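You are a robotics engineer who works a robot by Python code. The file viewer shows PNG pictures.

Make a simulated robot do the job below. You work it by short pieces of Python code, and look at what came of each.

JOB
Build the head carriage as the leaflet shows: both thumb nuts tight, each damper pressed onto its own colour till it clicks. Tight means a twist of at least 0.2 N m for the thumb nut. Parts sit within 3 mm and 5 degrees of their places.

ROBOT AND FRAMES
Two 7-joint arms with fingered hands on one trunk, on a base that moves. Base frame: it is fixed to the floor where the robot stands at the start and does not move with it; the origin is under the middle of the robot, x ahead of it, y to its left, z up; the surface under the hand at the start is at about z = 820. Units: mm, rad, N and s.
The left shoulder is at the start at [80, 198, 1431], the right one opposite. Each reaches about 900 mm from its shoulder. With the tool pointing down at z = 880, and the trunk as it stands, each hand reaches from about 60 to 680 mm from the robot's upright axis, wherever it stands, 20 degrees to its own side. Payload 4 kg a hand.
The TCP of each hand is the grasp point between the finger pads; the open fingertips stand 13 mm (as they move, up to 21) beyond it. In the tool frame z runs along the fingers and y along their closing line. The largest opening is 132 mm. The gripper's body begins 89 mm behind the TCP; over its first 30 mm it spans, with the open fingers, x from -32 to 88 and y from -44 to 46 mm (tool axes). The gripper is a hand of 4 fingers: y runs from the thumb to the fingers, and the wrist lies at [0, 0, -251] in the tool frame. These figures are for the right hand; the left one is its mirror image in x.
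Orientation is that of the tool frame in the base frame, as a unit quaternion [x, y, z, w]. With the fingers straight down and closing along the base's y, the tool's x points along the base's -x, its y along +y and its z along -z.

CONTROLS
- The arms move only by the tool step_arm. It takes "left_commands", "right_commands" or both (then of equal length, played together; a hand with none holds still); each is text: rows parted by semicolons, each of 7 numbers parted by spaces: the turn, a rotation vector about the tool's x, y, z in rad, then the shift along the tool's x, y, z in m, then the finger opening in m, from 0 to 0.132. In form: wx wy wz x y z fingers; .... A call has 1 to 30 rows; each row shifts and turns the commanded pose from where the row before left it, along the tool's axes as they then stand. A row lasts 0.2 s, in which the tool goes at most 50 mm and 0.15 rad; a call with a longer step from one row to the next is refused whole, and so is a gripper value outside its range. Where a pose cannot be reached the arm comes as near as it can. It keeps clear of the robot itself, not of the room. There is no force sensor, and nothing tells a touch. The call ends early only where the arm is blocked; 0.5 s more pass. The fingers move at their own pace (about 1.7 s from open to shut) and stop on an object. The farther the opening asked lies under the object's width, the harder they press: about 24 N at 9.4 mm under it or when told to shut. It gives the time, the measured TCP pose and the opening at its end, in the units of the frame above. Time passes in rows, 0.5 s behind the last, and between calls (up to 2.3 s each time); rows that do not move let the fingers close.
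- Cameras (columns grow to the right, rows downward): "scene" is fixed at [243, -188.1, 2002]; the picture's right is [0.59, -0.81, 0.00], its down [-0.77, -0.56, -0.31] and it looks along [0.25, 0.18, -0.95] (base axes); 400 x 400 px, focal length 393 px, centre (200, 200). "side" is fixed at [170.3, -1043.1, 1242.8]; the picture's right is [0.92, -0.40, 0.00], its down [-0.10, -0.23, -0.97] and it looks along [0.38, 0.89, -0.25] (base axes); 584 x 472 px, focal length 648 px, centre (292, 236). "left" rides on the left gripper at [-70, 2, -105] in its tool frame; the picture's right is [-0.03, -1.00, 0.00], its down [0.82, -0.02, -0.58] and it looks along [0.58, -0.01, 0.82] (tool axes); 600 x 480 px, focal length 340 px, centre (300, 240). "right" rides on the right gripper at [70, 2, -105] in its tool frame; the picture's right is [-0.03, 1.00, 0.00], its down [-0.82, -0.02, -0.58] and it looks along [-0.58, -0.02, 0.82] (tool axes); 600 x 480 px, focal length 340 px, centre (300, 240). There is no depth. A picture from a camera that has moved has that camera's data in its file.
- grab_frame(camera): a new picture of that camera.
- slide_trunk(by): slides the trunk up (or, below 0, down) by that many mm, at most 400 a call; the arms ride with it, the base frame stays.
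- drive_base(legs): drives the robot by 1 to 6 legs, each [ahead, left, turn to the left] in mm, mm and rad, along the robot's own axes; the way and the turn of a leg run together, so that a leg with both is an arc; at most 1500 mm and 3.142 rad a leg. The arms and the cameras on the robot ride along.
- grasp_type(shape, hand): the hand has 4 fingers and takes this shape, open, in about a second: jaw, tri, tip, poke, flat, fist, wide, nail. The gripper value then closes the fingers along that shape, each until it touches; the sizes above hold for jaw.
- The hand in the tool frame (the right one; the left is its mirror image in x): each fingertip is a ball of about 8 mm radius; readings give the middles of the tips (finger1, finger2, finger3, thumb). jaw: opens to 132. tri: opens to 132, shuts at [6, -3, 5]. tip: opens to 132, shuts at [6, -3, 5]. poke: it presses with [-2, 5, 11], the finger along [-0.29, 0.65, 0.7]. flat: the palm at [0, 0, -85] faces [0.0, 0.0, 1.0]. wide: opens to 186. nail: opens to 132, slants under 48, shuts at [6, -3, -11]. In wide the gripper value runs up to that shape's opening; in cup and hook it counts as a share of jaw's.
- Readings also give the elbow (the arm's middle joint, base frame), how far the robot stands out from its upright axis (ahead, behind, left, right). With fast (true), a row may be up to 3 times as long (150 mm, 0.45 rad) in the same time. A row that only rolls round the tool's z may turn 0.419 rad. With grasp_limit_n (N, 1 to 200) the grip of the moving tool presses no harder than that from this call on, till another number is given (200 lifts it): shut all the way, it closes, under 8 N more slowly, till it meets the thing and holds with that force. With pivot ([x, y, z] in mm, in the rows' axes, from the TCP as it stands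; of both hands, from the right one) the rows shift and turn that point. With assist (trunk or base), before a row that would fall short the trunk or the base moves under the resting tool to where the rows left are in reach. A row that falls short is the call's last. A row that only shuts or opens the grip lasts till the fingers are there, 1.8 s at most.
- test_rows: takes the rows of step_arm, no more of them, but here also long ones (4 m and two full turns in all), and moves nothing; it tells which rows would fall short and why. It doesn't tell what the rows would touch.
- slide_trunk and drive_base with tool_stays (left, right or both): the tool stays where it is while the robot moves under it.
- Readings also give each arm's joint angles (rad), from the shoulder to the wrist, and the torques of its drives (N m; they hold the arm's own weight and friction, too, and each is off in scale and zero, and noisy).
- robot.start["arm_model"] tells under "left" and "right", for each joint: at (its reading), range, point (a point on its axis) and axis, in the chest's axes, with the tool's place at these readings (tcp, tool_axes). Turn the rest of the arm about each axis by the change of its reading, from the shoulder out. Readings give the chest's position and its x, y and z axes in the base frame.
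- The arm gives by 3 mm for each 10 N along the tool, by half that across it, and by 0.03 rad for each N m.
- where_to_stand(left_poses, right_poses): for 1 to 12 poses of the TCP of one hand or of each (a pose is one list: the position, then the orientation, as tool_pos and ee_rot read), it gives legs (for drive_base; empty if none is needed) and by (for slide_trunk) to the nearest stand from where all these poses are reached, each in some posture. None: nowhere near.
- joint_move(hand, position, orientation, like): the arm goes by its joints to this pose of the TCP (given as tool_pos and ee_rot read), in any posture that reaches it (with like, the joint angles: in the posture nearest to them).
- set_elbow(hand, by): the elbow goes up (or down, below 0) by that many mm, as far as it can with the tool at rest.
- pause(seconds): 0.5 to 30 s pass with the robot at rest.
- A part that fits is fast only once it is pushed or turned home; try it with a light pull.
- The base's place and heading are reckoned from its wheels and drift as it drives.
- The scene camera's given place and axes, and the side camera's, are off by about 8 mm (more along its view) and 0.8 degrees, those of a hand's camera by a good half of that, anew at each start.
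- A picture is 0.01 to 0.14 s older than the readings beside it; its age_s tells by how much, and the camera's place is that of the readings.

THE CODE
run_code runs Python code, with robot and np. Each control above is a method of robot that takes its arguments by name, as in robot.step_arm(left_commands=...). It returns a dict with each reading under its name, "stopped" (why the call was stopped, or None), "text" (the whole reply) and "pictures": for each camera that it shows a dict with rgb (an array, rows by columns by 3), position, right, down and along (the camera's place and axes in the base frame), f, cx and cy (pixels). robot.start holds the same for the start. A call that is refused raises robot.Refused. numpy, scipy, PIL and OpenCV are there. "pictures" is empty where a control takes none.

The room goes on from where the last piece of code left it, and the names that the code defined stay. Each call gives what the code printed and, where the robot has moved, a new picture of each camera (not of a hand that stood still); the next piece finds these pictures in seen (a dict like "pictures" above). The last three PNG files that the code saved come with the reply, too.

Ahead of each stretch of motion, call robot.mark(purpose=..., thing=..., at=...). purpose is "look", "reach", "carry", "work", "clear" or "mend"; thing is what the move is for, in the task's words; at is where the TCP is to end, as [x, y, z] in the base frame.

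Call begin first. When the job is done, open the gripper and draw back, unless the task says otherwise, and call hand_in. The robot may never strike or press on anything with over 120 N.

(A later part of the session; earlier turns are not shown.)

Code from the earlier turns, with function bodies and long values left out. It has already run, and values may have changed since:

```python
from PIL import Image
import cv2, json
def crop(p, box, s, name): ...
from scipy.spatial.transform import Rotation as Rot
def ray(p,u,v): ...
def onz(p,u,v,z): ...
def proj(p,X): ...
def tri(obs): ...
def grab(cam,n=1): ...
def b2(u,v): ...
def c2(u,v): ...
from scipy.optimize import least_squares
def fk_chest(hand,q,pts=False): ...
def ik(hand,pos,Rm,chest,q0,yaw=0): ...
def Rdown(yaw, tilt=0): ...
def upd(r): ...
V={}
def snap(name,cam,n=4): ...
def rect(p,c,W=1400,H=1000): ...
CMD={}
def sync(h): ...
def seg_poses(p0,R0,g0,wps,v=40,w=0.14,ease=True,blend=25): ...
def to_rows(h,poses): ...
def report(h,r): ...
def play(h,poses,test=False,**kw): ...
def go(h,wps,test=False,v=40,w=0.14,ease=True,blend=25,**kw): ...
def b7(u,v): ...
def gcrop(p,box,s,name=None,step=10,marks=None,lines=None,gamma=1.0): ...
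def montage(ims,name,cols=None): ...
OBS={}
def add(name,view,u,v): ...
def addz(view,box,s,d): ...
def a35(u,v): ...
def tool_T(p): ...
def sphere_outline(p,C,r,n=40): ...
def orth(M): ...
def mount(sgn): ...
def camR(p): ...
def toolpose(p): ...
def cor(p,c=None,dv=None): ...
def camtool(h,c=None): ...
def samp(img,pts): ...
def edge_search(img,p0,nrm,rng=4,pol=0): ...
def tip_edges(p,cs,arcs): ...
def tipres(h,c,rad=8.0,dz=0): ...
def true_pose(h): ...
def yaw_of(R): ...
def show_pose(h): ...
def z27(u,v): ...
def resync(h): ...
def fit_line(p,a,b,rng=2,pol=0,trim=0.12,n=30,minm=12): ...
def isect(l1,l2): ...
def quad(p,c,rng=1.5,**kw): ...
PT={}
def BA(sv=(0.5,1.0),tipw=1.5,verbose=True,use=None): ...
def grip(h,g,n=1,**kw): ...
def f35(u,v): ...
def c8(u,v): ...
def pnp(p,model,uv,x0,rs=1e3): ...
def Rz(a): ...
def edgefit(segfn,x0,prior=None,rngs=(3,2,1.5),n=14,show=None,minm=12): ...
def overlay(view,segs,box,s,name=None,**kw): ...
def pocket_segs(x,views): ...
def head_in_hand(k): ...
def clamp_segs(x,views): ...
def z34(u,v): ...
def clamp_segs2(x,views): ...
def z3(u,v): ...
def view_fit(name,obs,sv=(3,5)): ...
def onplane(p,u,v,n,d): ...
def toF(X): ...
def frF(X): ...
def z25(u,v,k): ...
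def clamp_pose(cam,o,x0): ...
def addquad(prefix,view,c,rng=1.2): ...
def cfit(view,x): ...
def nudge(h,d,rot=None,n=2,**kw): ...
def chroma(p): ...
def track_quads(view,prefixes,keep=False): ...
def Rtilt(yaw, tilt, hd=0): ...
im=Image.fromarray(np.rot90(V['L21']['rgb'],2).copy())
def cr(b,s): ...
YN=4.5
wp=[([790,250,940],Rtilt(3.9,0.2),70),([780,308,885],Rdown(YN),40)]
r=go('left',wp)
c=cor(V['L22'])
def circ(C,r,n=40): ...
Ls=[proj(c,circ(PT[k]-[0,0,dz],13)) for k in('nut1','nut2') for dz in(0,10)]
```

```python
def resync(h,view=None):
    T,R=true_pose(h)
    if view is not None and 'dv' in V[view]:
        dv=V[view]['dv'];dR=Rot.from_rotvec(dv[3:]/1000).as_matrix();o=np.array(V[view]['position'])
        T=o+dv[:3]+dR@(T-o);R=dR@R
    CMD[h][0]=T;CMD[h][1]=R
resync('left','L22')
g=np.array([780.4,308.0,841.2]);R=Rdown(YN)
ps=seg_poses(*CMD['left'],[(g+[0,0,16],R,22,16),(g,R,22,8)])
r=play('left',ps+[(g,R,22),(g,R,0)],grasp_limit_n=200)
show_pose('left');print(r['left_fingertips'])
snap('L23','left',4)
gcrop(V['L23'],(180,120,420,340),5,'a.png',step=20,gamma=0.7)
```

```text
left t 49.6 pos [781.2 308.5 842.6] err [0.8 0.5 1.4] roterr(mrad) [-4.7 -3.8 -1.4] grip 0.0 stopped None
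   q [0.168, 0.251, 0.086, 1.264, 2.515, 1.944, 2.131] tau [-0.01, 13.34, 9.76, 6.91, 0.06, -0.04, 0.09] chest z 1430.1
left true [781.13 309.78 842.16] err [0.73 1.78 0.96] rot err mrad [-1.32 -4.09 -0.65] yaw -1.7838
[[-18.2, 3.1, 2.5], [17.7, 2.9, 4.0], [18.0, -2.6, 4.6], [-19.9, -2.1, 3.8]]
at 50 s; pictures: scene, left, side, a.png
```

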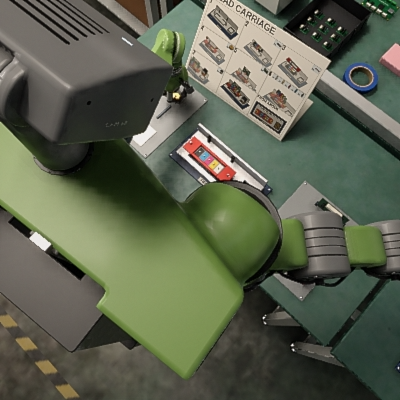

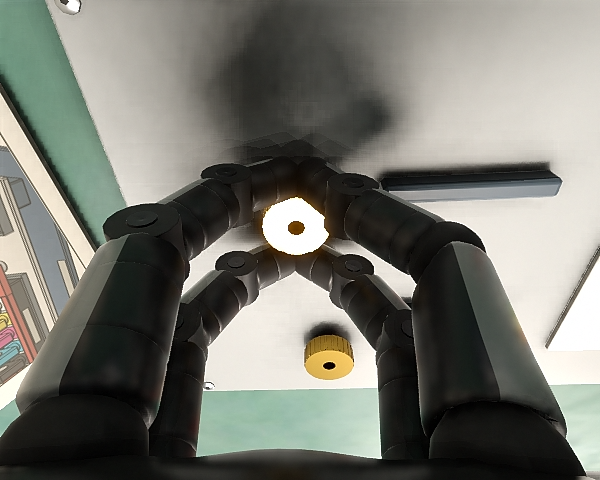

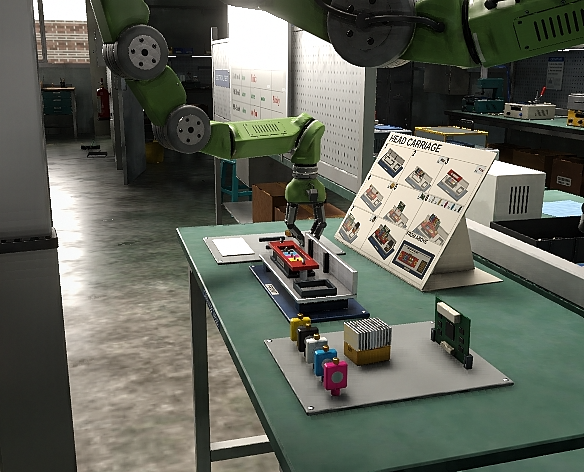

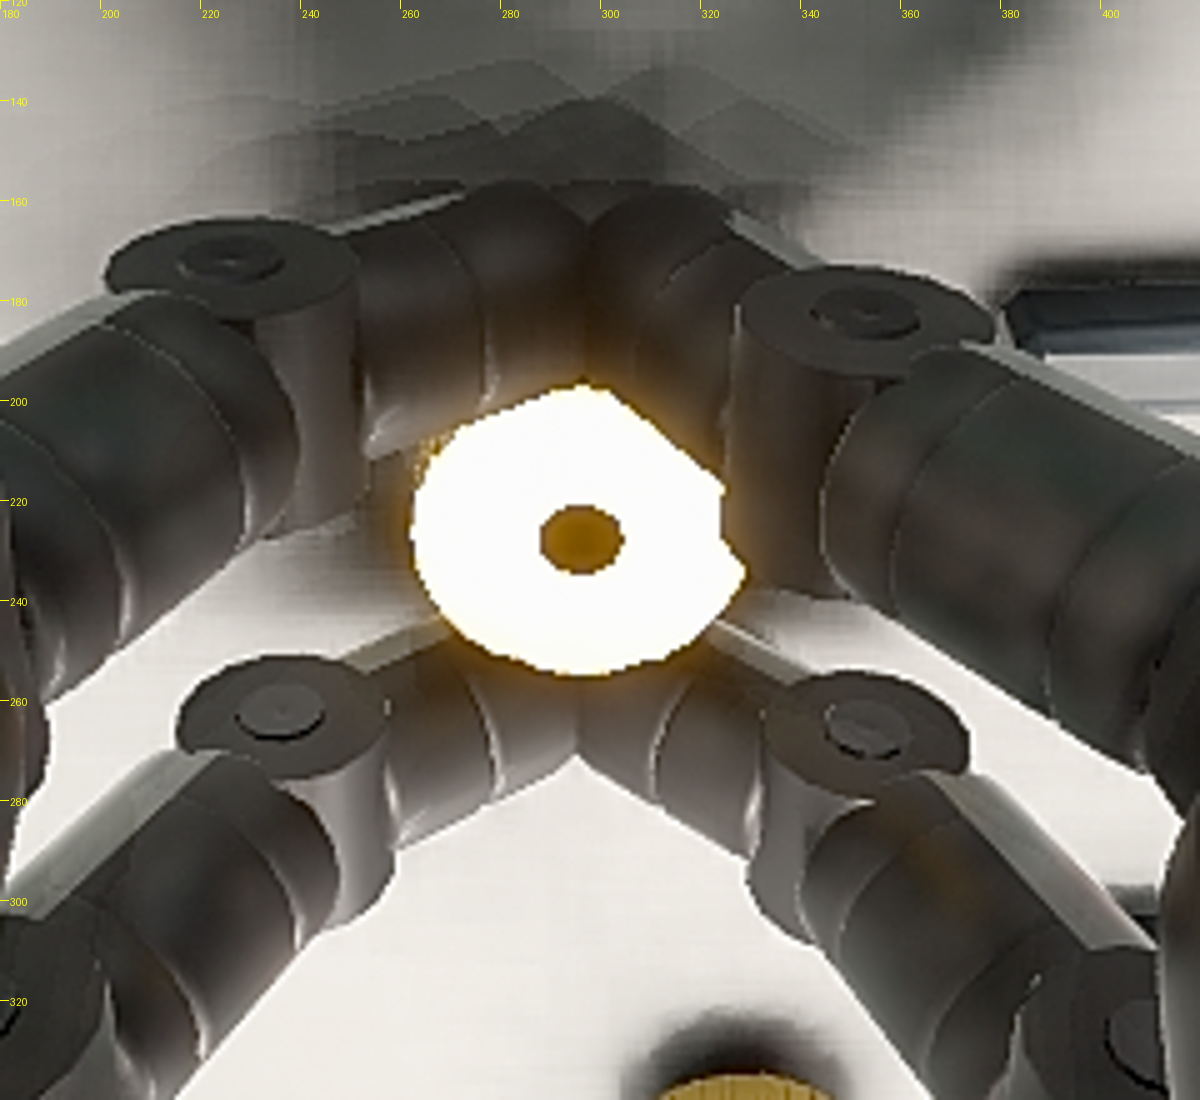

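```python
ct=camtool('left')
print('nut in tool',onplane(ct,180+582/5,120+540/5,[0,0,1],2.2))
robot.mark(purpose='carry',thing='thumb nut',at=[633.7,-8,905])
p,R,_=CMD['left']
r=play('left',[(p+[0,0,z],R,0) for z in(3,10,20)])
show_pose('left');print(r['left_fingertips'])
snap('L24','left',4)
montage([gcrop(V[k],(240,170,360,290),6.5,gamma=0.7) for k in('L23','L24')],'a.png')
gcrop(snap('D4','side',4),(270,190,340,260),12,'b.png')
```

```text
nut in tool [0.41 0.18 2.2 ]
left t 50.7 pos [781.9 308.3 860.6] err [ 1.5  0.3 -0.6] roterr(mrad) [-4.7 -3.8 -1.4] grip 0.0 stopped None
   q [0.168, 0.23, 0.124, 1.309, 2.468, 2.033, 2.084] tau [0.23, 12.5, 10.17, 7.2, -0.03, 0.1, 0.03] chest z 1430.1
left true [782.03 308.65 861.27] err [1.63 0.65 0.07] rot err mrad [-1.77 -6.79  0.59] yaw -1.7826
[[-18.2, 3.1, 2.5], [18.5, 1.7, 3.2], [17.3, -4.1, 5.3], [-19.2, -3.7, 4.3]]
at 51 s; pictures: scene, left, side, a.png, b.png
```

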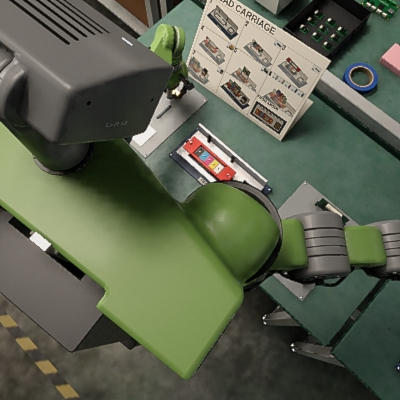

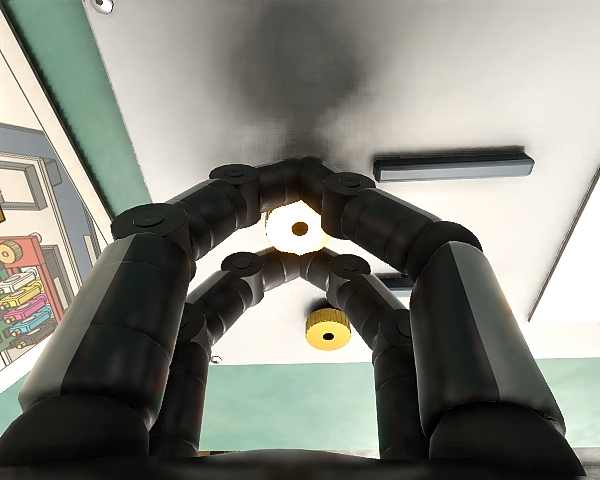

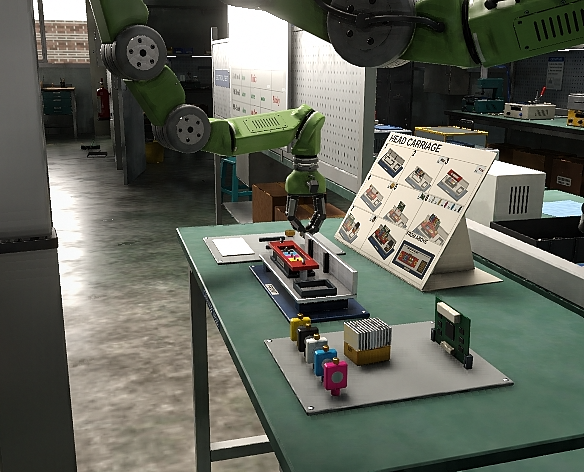

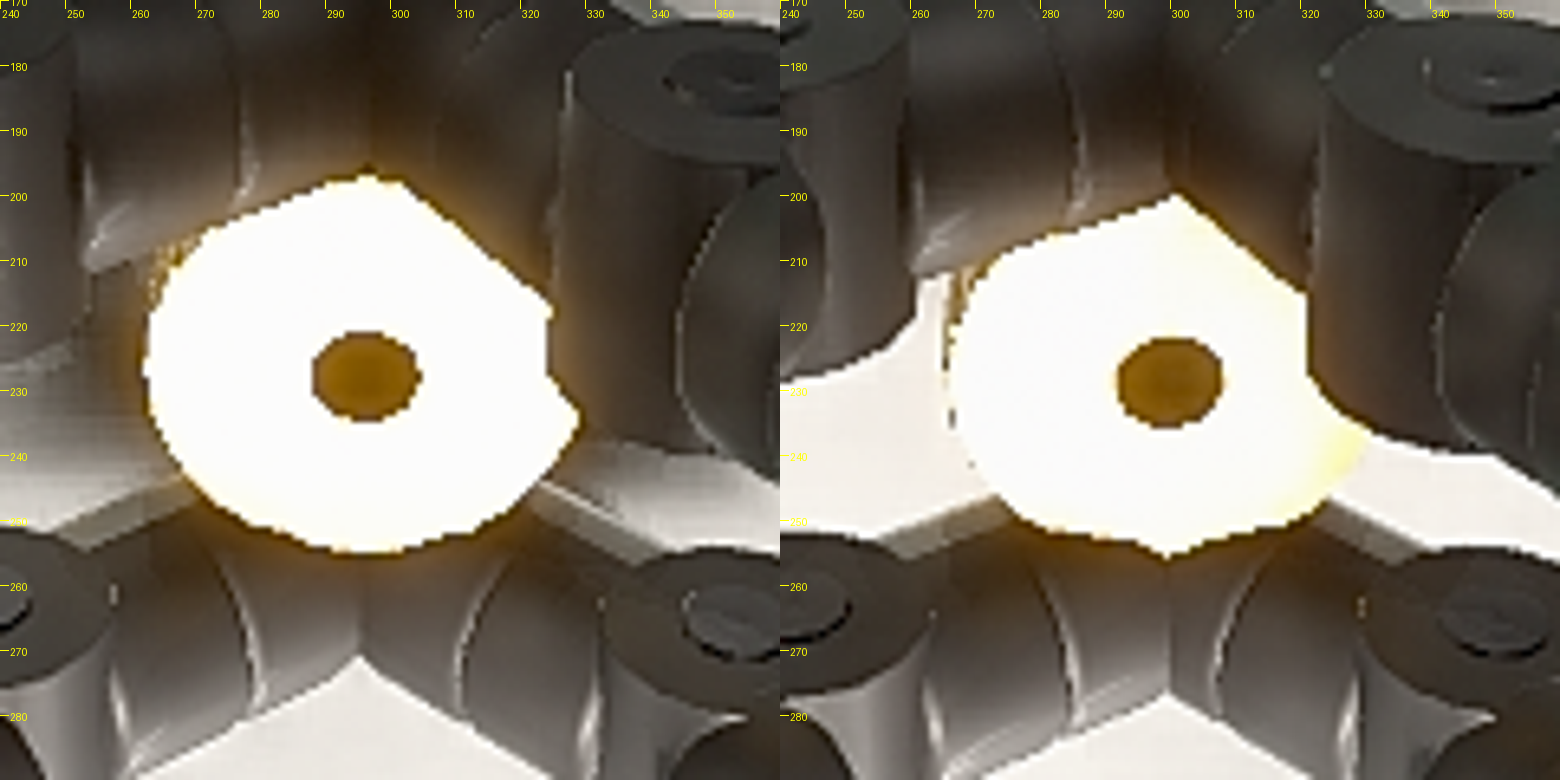

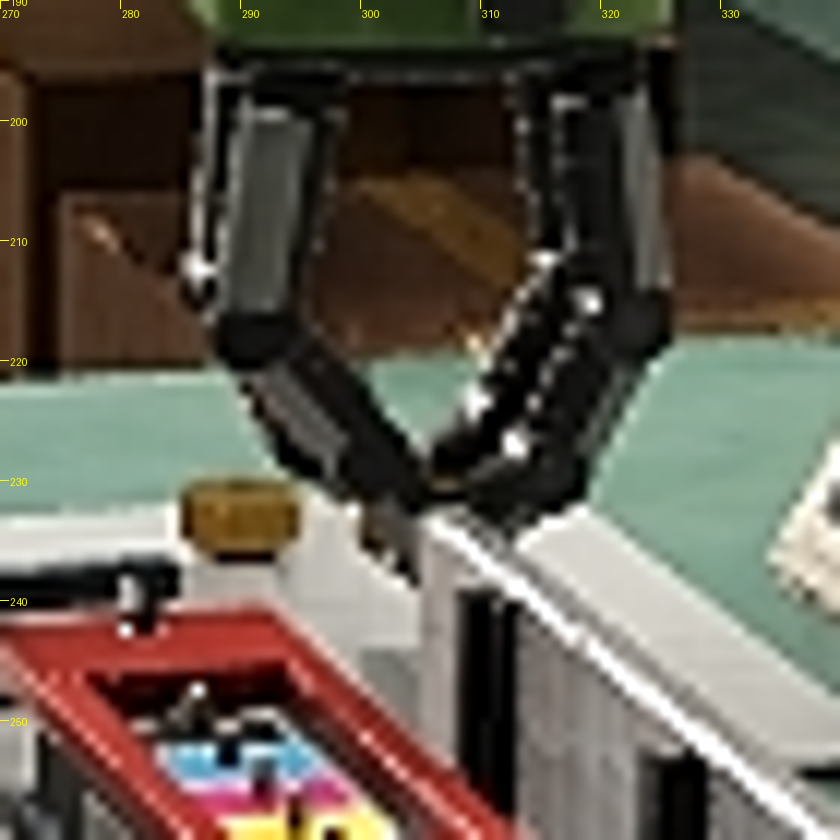

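```python
D5=snap('D5','side',10);D5['cam']='side';cs=cor(D5)
T,R=toolpose(V['L24'])
Ls=[proj(cs,circ(T+[0,0,-z],13)) for z in(2.2,12.2)]+[sphere_outline(cs,T+R@t,8) for t in V['L24']['tips']]+[proj(cs,circ(PT['nut1']-[0,0,z],13)) for z in(0,10)]
montage([gcrop(D5,(280,210,325,255),18,gamma=0.6),gcrop(D5,(280,210,325,255),18,lines=Ls,gamma=0.6)],'a.png')
L25=snap('L25','left',6)
def hole_fit(p,c,r0=(8.3,7),pol=1,arc=(0,360),rng=3):
    img=p['rgb'].astype(float);E=[]
    for a in np.radians(np.linspace(*arc,36,endpoint=False)):
        n=np.array([np.cos(a),-np.sin(a)]);e,m=edge_search(img,np.array(c)+n*r0,n,rng,pol)
        if m>15:E.append(e)
    return np.array(E)
for k,c in(('L23',(296.3,227.8)),('L24',(299.7,228.8)),('L25',(299.7,228.8))):
    E=hole_fit(V[k],c);print(k,cv2.fitEllipse(E.astype(np.float32)))
gcrop(L25,(240,170,360,290),8,'b.png',gamma=2.5)
```

```text
L23 ((296.2349548339844, 227.93345642089844), (13.971450805664062, 16.84975814819336), 90.28985595703125)
L24 ((300.00921630859375, 228.84169006347656), (14.089656829833984, 16.645549774169922), 78.46565246582031)
L25 ((300.0087585449219, 228.8411407470703), (14.095833778381348, 16.659839630126953), 78.5240249633789)
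at 51 s; pictures: a.png, b.png
```

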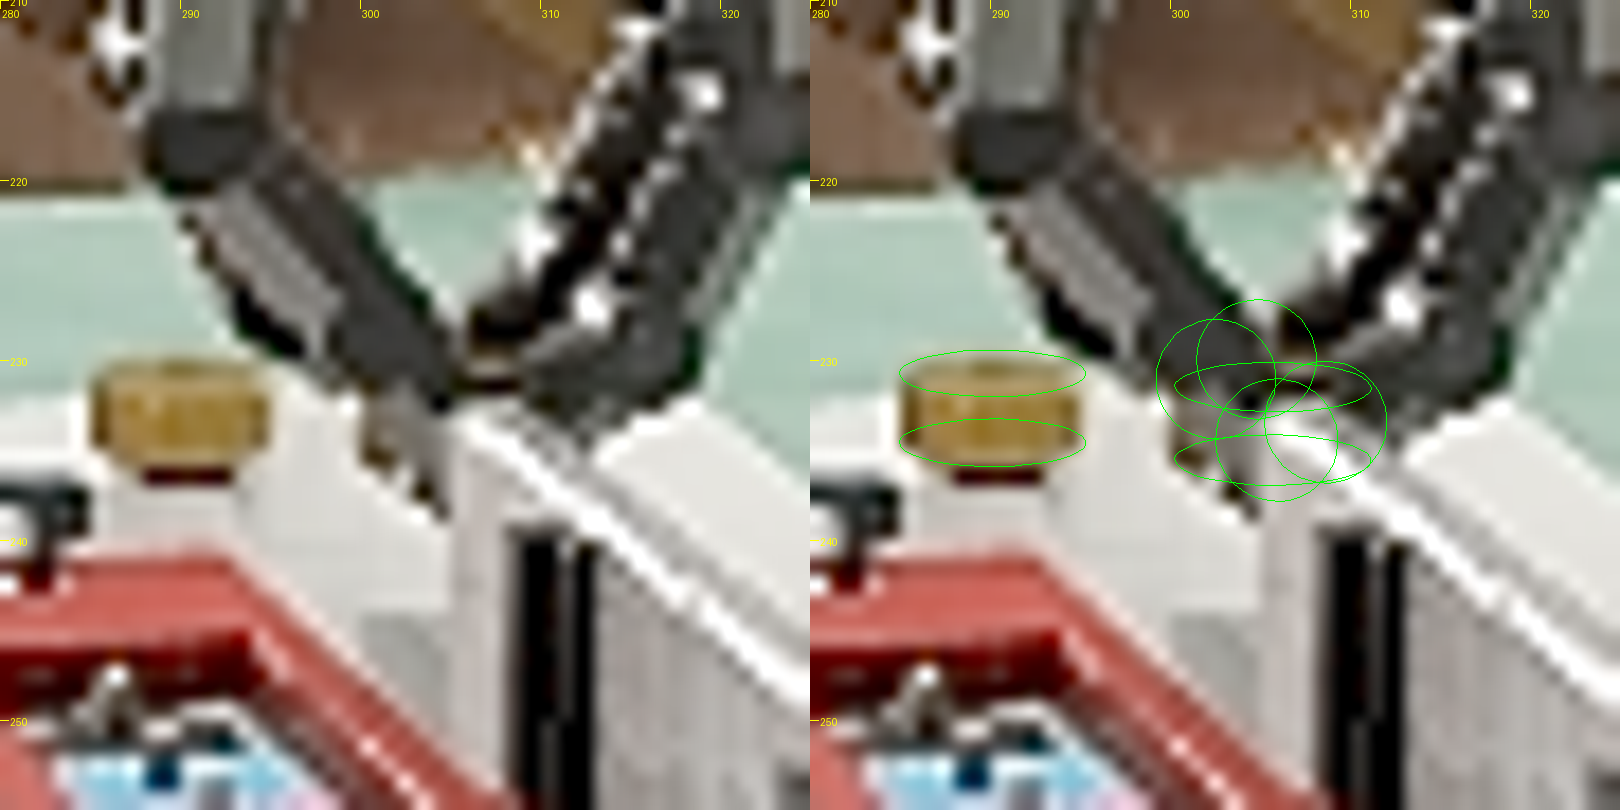

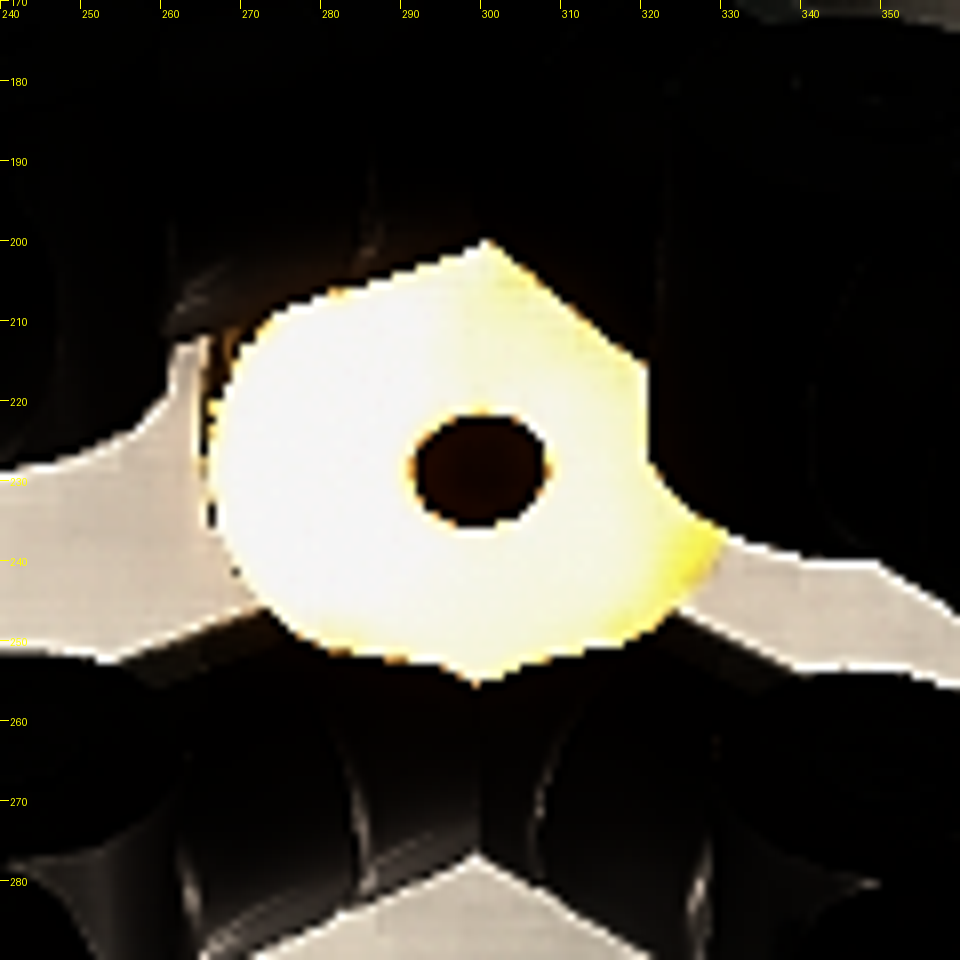

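```python
resync('left')
SR=frF([0.35,-78.05,896.3]);SL=frF([0.3,77.95,896.1]);print(SR,SL)
p0=CMD['left'][0]
wp=[(p0+[-8,-12,45],None,0,25),([740,200,930],Rdown(4.48),0),([645,10,930],Rdown(4.42),0),([SR[0],SR[1],916],Rdown(4.42),0,14)]
go('left',wp,test=True)
r=go('left',wp)
show_pose('left');print(r['left_fingertips']);print([l for l in r['text'].split('\n') if 'allow' in l])
snap('L26','left',6)
gcrop(V['L26'],(150,100,450,440),3.5,'a.png',step=20)
gcrop(snap('D4','side',6),(270,215,340,285),13,'b.png',gamma=0.7)
```

```text
[633.75  -8.01 896.3 ] [652.74 146.83 896.1 ]
every row is in reach
left fingertips at the last pose, as now bent (base frame): [[632.0, -27.0, 913.0], [641.0, 8.0, 913.0], [636.0, 10.0, 911.0], [625.0, -26.0, 912.0]]
14 rows
left t 53.8 pos [634.4  -9.3 914.2] err [ 0.65 -1.29 -1.8 ] roterr(mrad) [4.4 0.8 1.4] grip 0.0 stopped None
   q [-0.707, 0.01, 0.223, 1.653, 2.22, 2.414, 2.641] tau [0.47, 10.23, 9.04, 7.02, 0.11, -0.08, 0.11] chest z 1430.2
left true [633.28  -8.65 916.2 ] err [-0.48 -0.64  0.2 ] rot err mrad [ 4.16 -0.92  1.79] yaw -1.8614
[[-18.0, 1.9, 2.8], [18.5, 1.7, 3.2], [17.3, -4.1, 5.3], [-19.0, -5.4, 5.0]]
["left joints allow a turn about the tool's z of: [5.76, -0.349]"]
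at 54 s; pictures: scene, left, side, a.png, b.png
```

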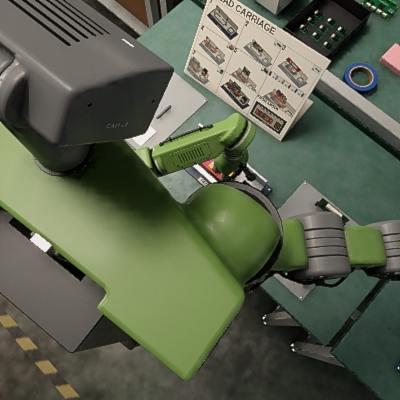

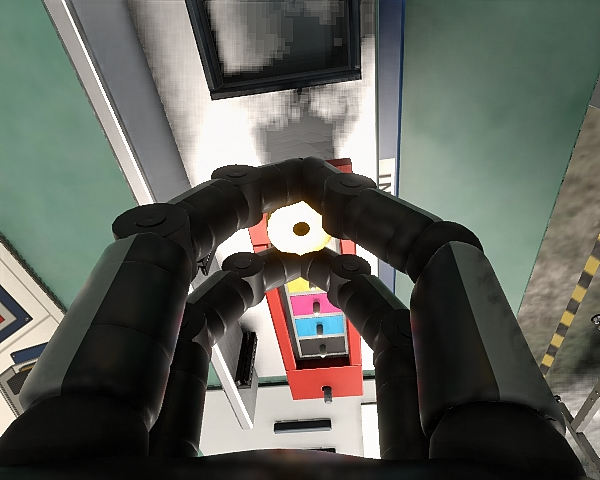

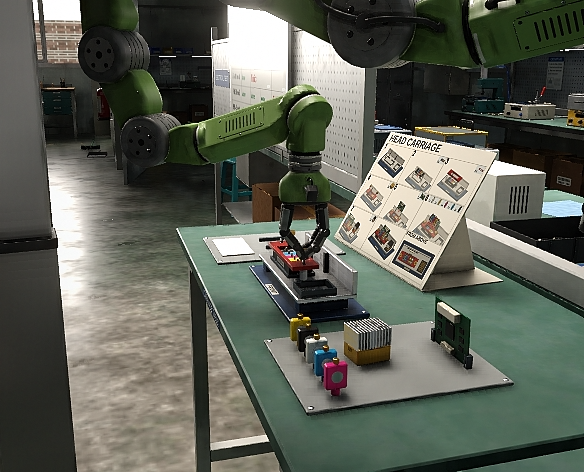

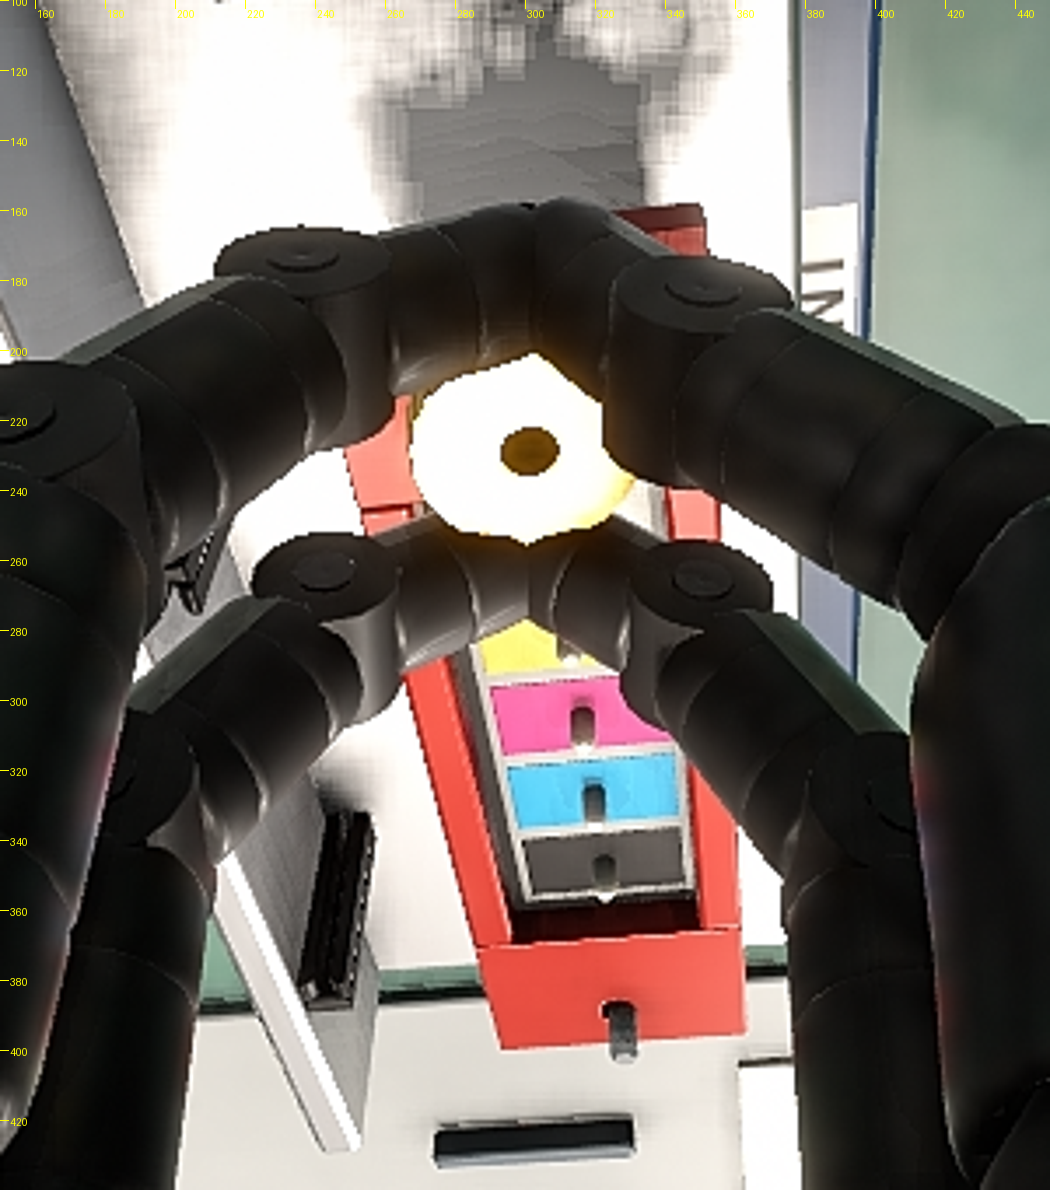

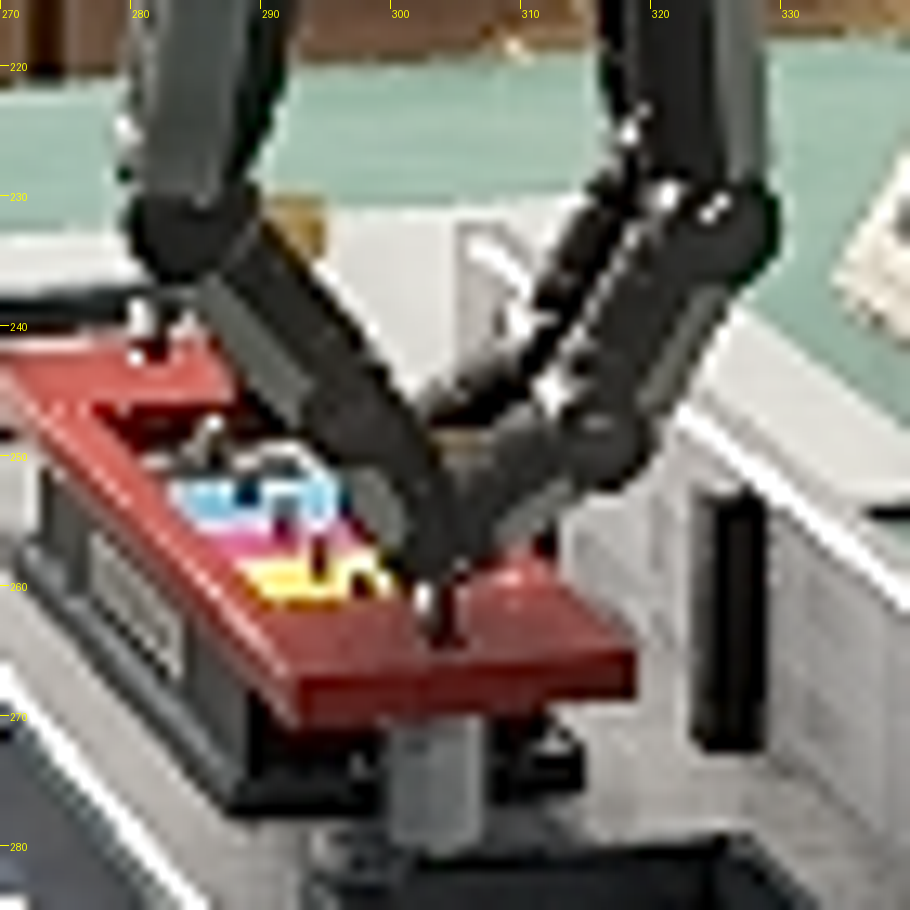

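```python
def ring_res(cam,E,C,n,r):
    d=cam['along']+(E[:,:1]-300)/339.9*cam['right']+(E[:,1:]-240)/339.9*cam['down'];o=cam['position']
    X=o+d*(((C-o)@n)/(d@n))[:,None];return np.linalg.norm(X-C,axis=1)-r
def nut_in_hand(view,c,rh=None,arc=(160,215),fixtilt=False,z0=2.2,sz=3,show=None):
    p=V[view];ct=camtool('left')
    E=hole_fit(p,c);el=cv2.fitEllipse(E.astype(np.float32));E=hole_fit(p,el[0],rng=2)
    Eo=hole_fit(p,el[0],r0=(33.5,28),pol=-1,arc=arc,rng=2.5) if arc else np.zeros((0,2))
    def f(x):
        n=np.array([x[3],x[4],1.]);n/=np.linalg.norm(n)
        return np.r_[ring_res(ct,E,x[:3],n,x[5])/0.08,ring_res(ct,Eo,x[:3],n,13)/0.5 if len(Eo) else [],(x[2]-z0)/sz,x[3:5]/(0.003 if fixtilt else 0.2),(x[5]-(rh or 3.2))/(0.01 if rh else 1)]
    x=least_squares(f,[0,0,2,0,0,3.2],loss='soft_l1').x
    print(view,'top centre',x[:3],'axis(mrad)',1000*x[3:5],'rh %.3f'%x[5],'ellipse',np.round(el[0],1),np.round(el[1],2),round(el[2],1));return x
x=nut_in_hand('L23',(296.3,227.8),fixtilt=True,sz=0.3);RH=x[5]
nut_in_hand('L23',(296.3,227.8),RH)
nut_in_hand('L24',(300,228.8),RH)
xn=nut_in_hand('L26',(301.3,228.8),RH)
o=track_quads('L26',['h3_cy']);o['studL']=(150+624/3.5,100+1054/3.5);V['L26']['dv']=view_fit('L26',o,(0.7,1.4))
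def tool_true(view):
    T,R=toolpose(V[view]);dv=V[view].get('dv',np.zeros(6));dR=Rot.from_rotvec(dv[3:]/1000).as_matrix();o=np.array(V[view]['position'])
    return o+dv[:3]+dR@(T-o),dR@R
T,R=tool_true('L26');n=np.array([xn[3],xn[4],1.]);n/=np.linalg.norm(n)
print('tool',T,'nut top',T+R@xn[:3],'nut bottom',T+R@(xn[:3]+10*n),'stud',SR)
```

```text
L23 top centre [0.25 0.26 1.9 ] axis(mrad) [0.28 0.73] rh 3.244 ellipse [296.2 227.9] [13.97 16.85] 90.3
L23 top centre [-0.15  0.25  1.29] axis(mrad) [-6.79 22.32] rh 3.242 ellipse [296.2 227.9] [13.97 16.85] 90.3
L24 top centre [ 0.29 -1.24  1.41] axis(mrad) [ 24.44 106.29] rh 3.241 ellipse [300.  228.9] [14.13 16.66] 78.6
L26 top centre [-0.34 -1.74  0.42] axis(mrad) [-10.34 106.32] rh 3.243 ellipse [301.4 229. ] [13.92 16.93] 79.9
L26 dv [ 0.19 -0.53 -0.46 -0.35 -0.02 -0.2 ] res [ 0.1  0.2  0.1 -0.5 -0.1 -0.5 -0.1  0.9]
L26 dv [ 0.14 -0.63 -0.3  -0.27 -0.1   0.08] res [-0.   0.1 -0.  -0.6 -0.2 -0.6 -0.2  0.8  0.9  0.2]
tool [633.42  -9.31 915.88] nut top [631.66  -9.13 915.46] nut bottom [632.65  -9.49 905.51] stud [633.75  -8.01 896.3 ]
at 54 s; pictures: none, as the robot has not moved
```

```python
resync('left','L26')
nb=np.array([0.0,-1.7,1.2])+10*np.array([0,0.105,0.994])   # nut bottom centre in the tool frame
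Rn=Rot.from_rotvec([0.10,0,0]).as_matrix()
print('axis after',(Rdown(4.42)@Rn)@np.array([0,0.105,0.994]))
def nutpose(S,yaw,z,tilt=0.10):
    R=Rdown(yaw)@Rot.from_rotvec([tilt,0,0]).as_matrix();return np.array([S[0],S[1],z])-R@nb,R
g,R=nutpose(SR,4.42,898.5)
play('left',seg_poses(*CMD['left'],[(g,R,0)],v=4,w=0.05))
show_pose('left')
def locate(view,extra=None):
    o=track_quads(view,['h3_cy'])
    if extra:
        o.update(extra);V[view]['dv']=view_fit(view,o,(0.7,1.4))
    return tool_true(view)
snap('L27','left',6)
T,R=locate('L27');xn=nut_in_hand('L27',(301.3,228.8),RH)
print('tool',T,'nut top',T+R@xn[:3],'nut bottom',T+R@nb,'stud',SR)
gcrop(V['L27'],(150,100,450,440),3.5,'a.png',step=20,marks=proj(cor(V['L27']),np.array([SL,SR])))
```

```text
axis after [ 0.01 -0.   -1.  ]
left t 54.9 pos [637.7  -8.5 909.3] err [ 2.26  0.01 -0.22] roterr(mrad) [0.1 3.  1. ] grip 0.0 stopped None
   q [-0.674, 0.075, 0.229, 1.539, 2.192, 2.51, 2.55] tau [0.47, 11.31, 9.5, 6.79, 0.08, -0.02, 0.11] chest z 1430.2
left true [637.21  -7.68 909.33] err [ 1.77  0.83 -0.19] rot err mrad [1.91 2.05 2.15] yaw -1.8609
L27 dv [ 0.07  0.13 -0.94 -0.2   0.09 -0.14] res [ 1.9 -0.1  1.7 -0.8 -2.6 -0.  -2.9  1.6]
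L27 top centre [-0.55 -1.86 -0.03] axis(mrad) [-5.06 88.25] rh 3.243 ellipse [301.7 229.1] [14.07 16.96] 80.7
tool [637.28  -7.57 908.38] nut top [635.35  -7.58 908.6 ] nut bottom [635.57  -7.05 897.36] stud [633.75  -8.01 896.3 ]
at 55 s; pictures: scene, left, side, a.png
```

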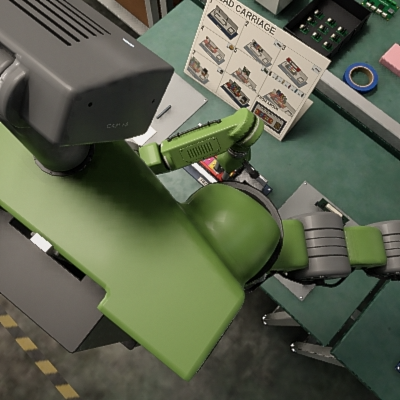

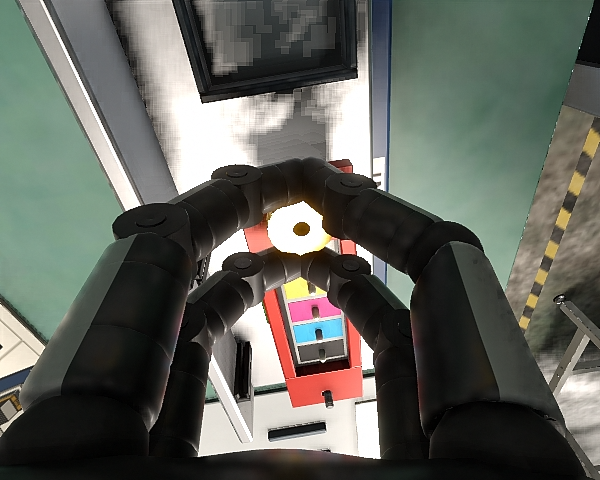

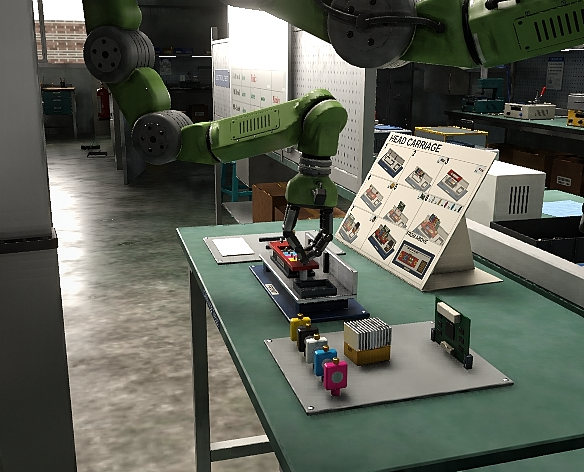

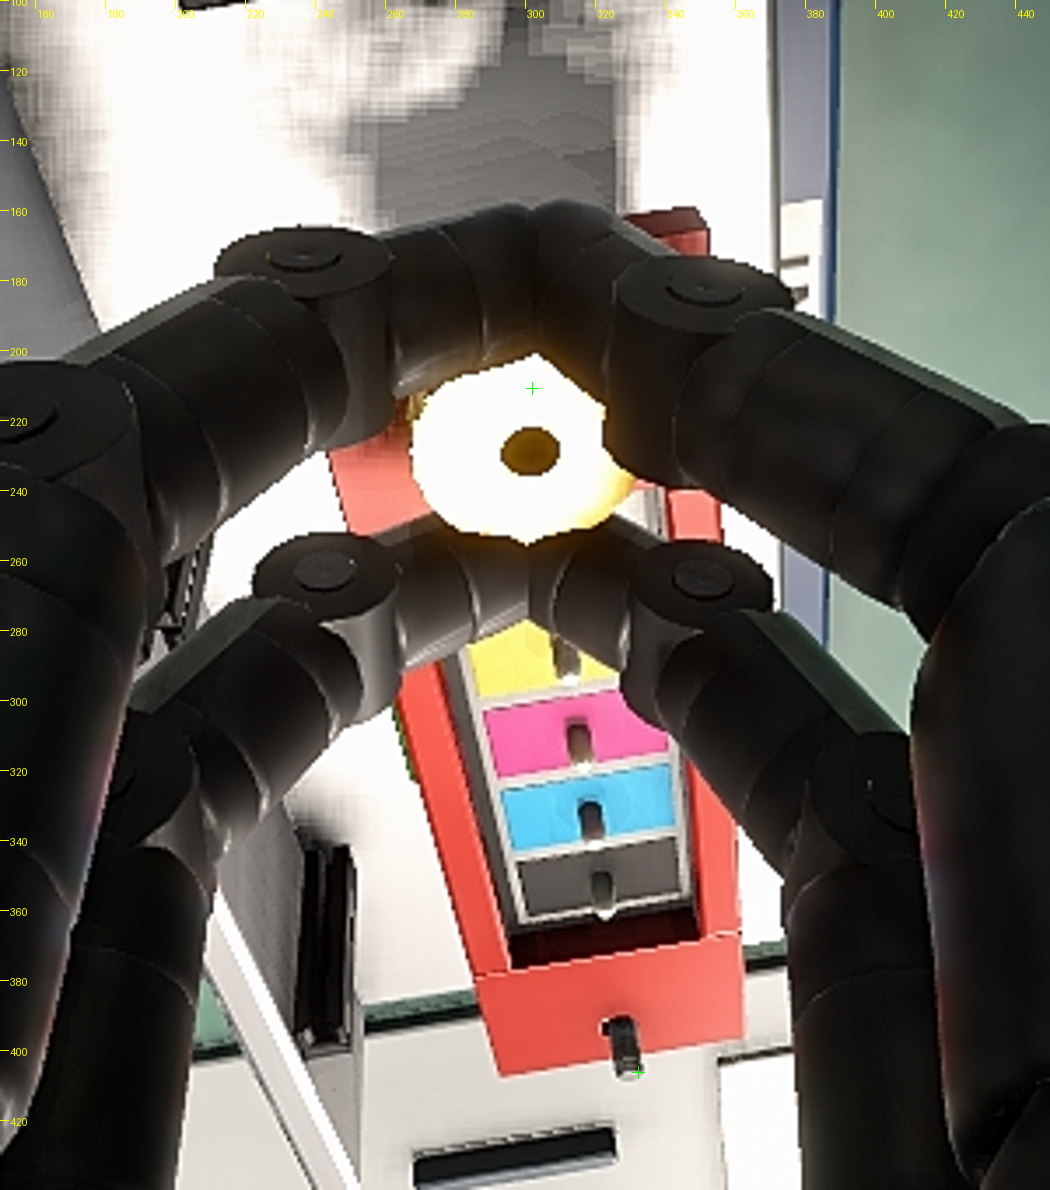

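```python
def cmask(p,pf):
    a=p['rgb'].astype(float);R_,G_,B_=a[...,0],a[...,1],a[...,2]
    m={'cy':np.minimum(G_,B_)-R_,'mg':np.minimum(R_-G_,2.5*(B_-G_)),'ye':np.minimum(R_,G_)-B_}[pf[-2:]]
    q=dict(p);q['rgb']=np.clip(m,15,255)[...,None];return q
def track_quads(view,prefixes,keep=False,extra=None,sv=(1.0,1.5)):
    o={};V[view].pop('dv',None)
    for pf in prefixes:
        pc=cmask(V[view],pf)
        c=proj(cor(V[view]),np.array([PT[pf+n] for n in['BL','BR','FR','FL']]))
        q=quad(pc,c,5);q=quad(pc,q,1.5)
        for n,uv in zip(['BL','BR','FR','FL'],q): o[pf+n]=uv
    if extra:o.update(extra)
    V[view]['dv']=view_fit(view,o,sv=sv)
    if keep:
        for k,uv in o.items(): add(k,view,*uv)
    return o
track_quads('L26',['h3_cy'],True,{'studL':(150+624/3.5,100+1054/3.5)})
track_quads('L27',['h3_cy','h3_mg'],True,{'studL':(150+628/3.5,100+1071/3.5)})
for k in('L26','L27'):
    T,R=tool_true(k);print(k,'tool',T,'nut bottom',T+R@nb,'stud',SR)
montage([gcrop(V[k],(270,280,370,420),7,marks=proj(cor(V[k]),np.array([PT[j] for j in PT if j.startswith('h3') or j=='studL']))) for k in('L26','L27')],'a.png')
```

```text
L26 dv [ 0.07 -1.06 -0.04 -0.07 -0.11  0.22] res [-0.1  0.3 -0.3 -0.6 -0.1 -0.8 -0.   0.9  0.8  0.1]
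L27 dv [-1.18 -1.07  0.24  0.01  0.12  0.61] res [-0.1  0.2 -0.4 -0.7  0.  -0.9  0.3  1.  -0.   0.5 -0.2 -0.  14.4 -2.7 -2.7  1.2  1.1 -0.1]
L26 tool [633.35  -9.71 916.16] nut bottom [632.73  -9.48 905.02] stud [633.75  -8.01 896.3 ]
L27 tool [635.97  -8.74 909.57] nut bottom [634.26  -8.22 898.56] stud [633.75  -8.01 896.3 ]
at 55 s; pictures: a.png
```

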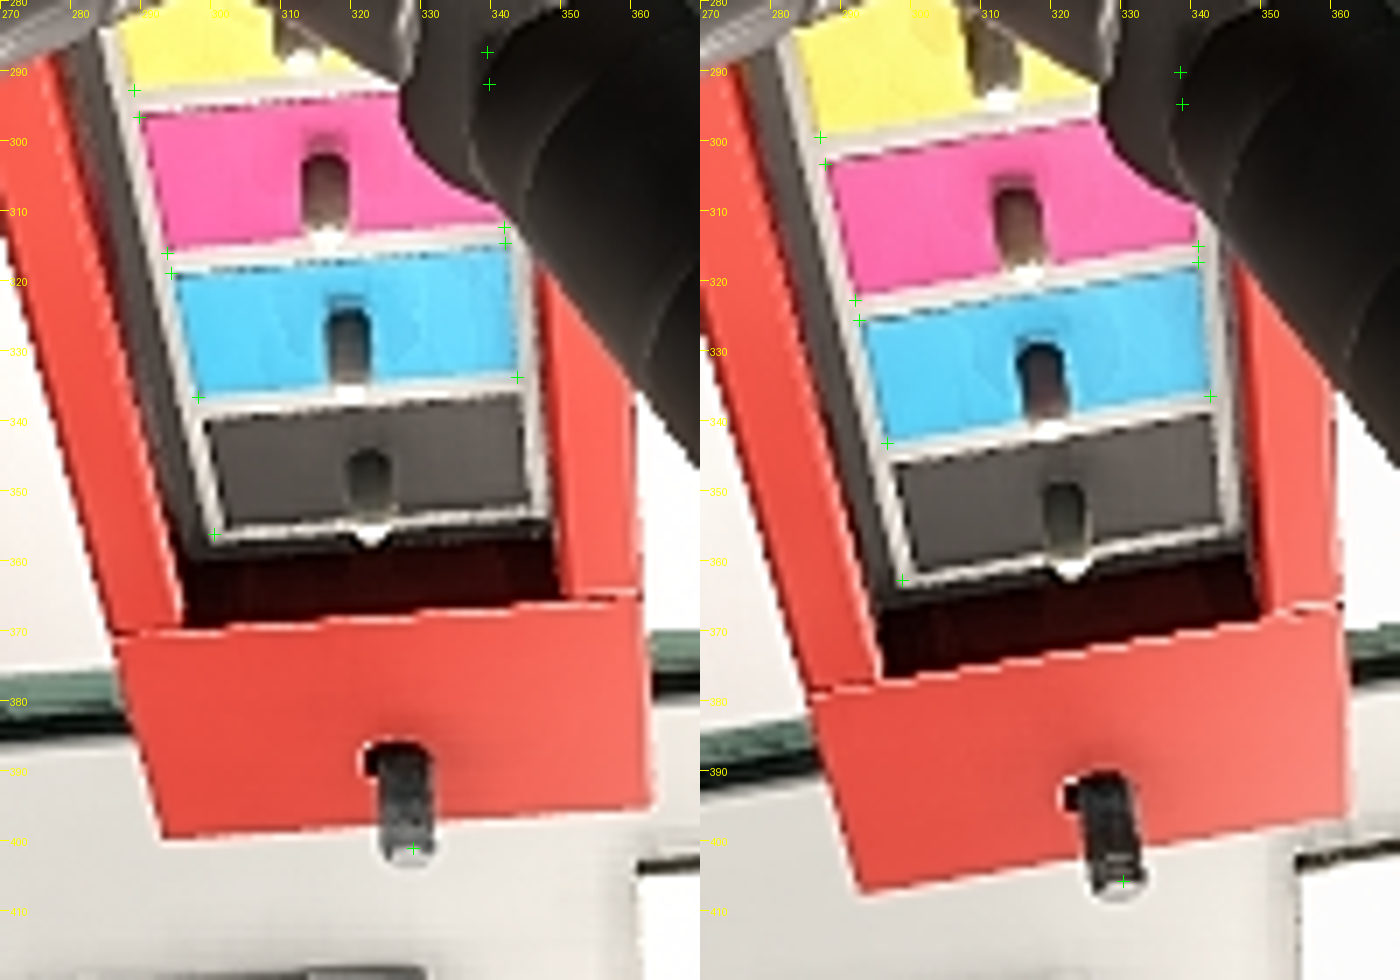

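```python
for k in('h3_mgFR','h3_mgFL'): OBS[k].pop('L27',None)
resync('left','L27')
robot.mark(purpose='work',thing='thumb nut',at=[633.7,-8,897])
p,R,_=CMD['left']
r=play('left',[(p+[-0.4,0.15,-z],R,0) for z in(1,2.5,4,5.5)])
show_pose('left');print(r['left_fingertips'])
snap('L28','left',6)
track_quads('L28',['h3_cy']);T,R=tool_true('L28');xn=nut_in_hand('L28',(301.3,228.8),RH)
print('tool',T,'nut top',T+R@xn[:3],'nut bottom',T+R@nb,'stud',SR)
montage([gcrop(V[k],(240,170,360,290),6.5,gamma=1.3) for k in('L27','L28')],'a.png')
```

```text
left t 56.1 pos [636.   -8.1 905.1] err [0.43 0.49 1.03] roterr(mrad) [-3.8 -3.3 -0.1] grip 0.0 stopped None
   q [-0.675, 0.079, 0.215, 1.538, 2.211, 2.484, 2.569] tau [0.29, 9.64, 7.85, 5.68, -0.02, -0.06, 0.11] chest z 1430.3
left true [635.9   -7.04 905.84] err [0.32 1.55 1.77] rot err mrad [-1.48 -2.   -1.94] yaw -1.8623
[[-18.3, 0.3, 3.6], [18.5, 1.7, 3.2], [17.3, -4.1, 5.3], [-19.0, -5.4, 5.0]]
L28 dv [-0.5  -1.81 -0.18 -0.17  0.17  0.13] res [-0.1  0.3 -0.4 -0.6  0.1 -0.9  0.5  1. ]
L28 top centre [-0.69 -1.78 -0.65] axis(mrad) [-16.49  99.56] rh 3.244 ellipse [301.5 229.8] [14.01 17.03] 80.1
tool [635.37  -8.87 905.65] nut top [633.54  -9.03 906.48] nut bottom [633.68  -8.36 894.64] stud [633.75  -8.01 896.3 ]
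at 56 s; pictures: scene, left, side, a.png
```

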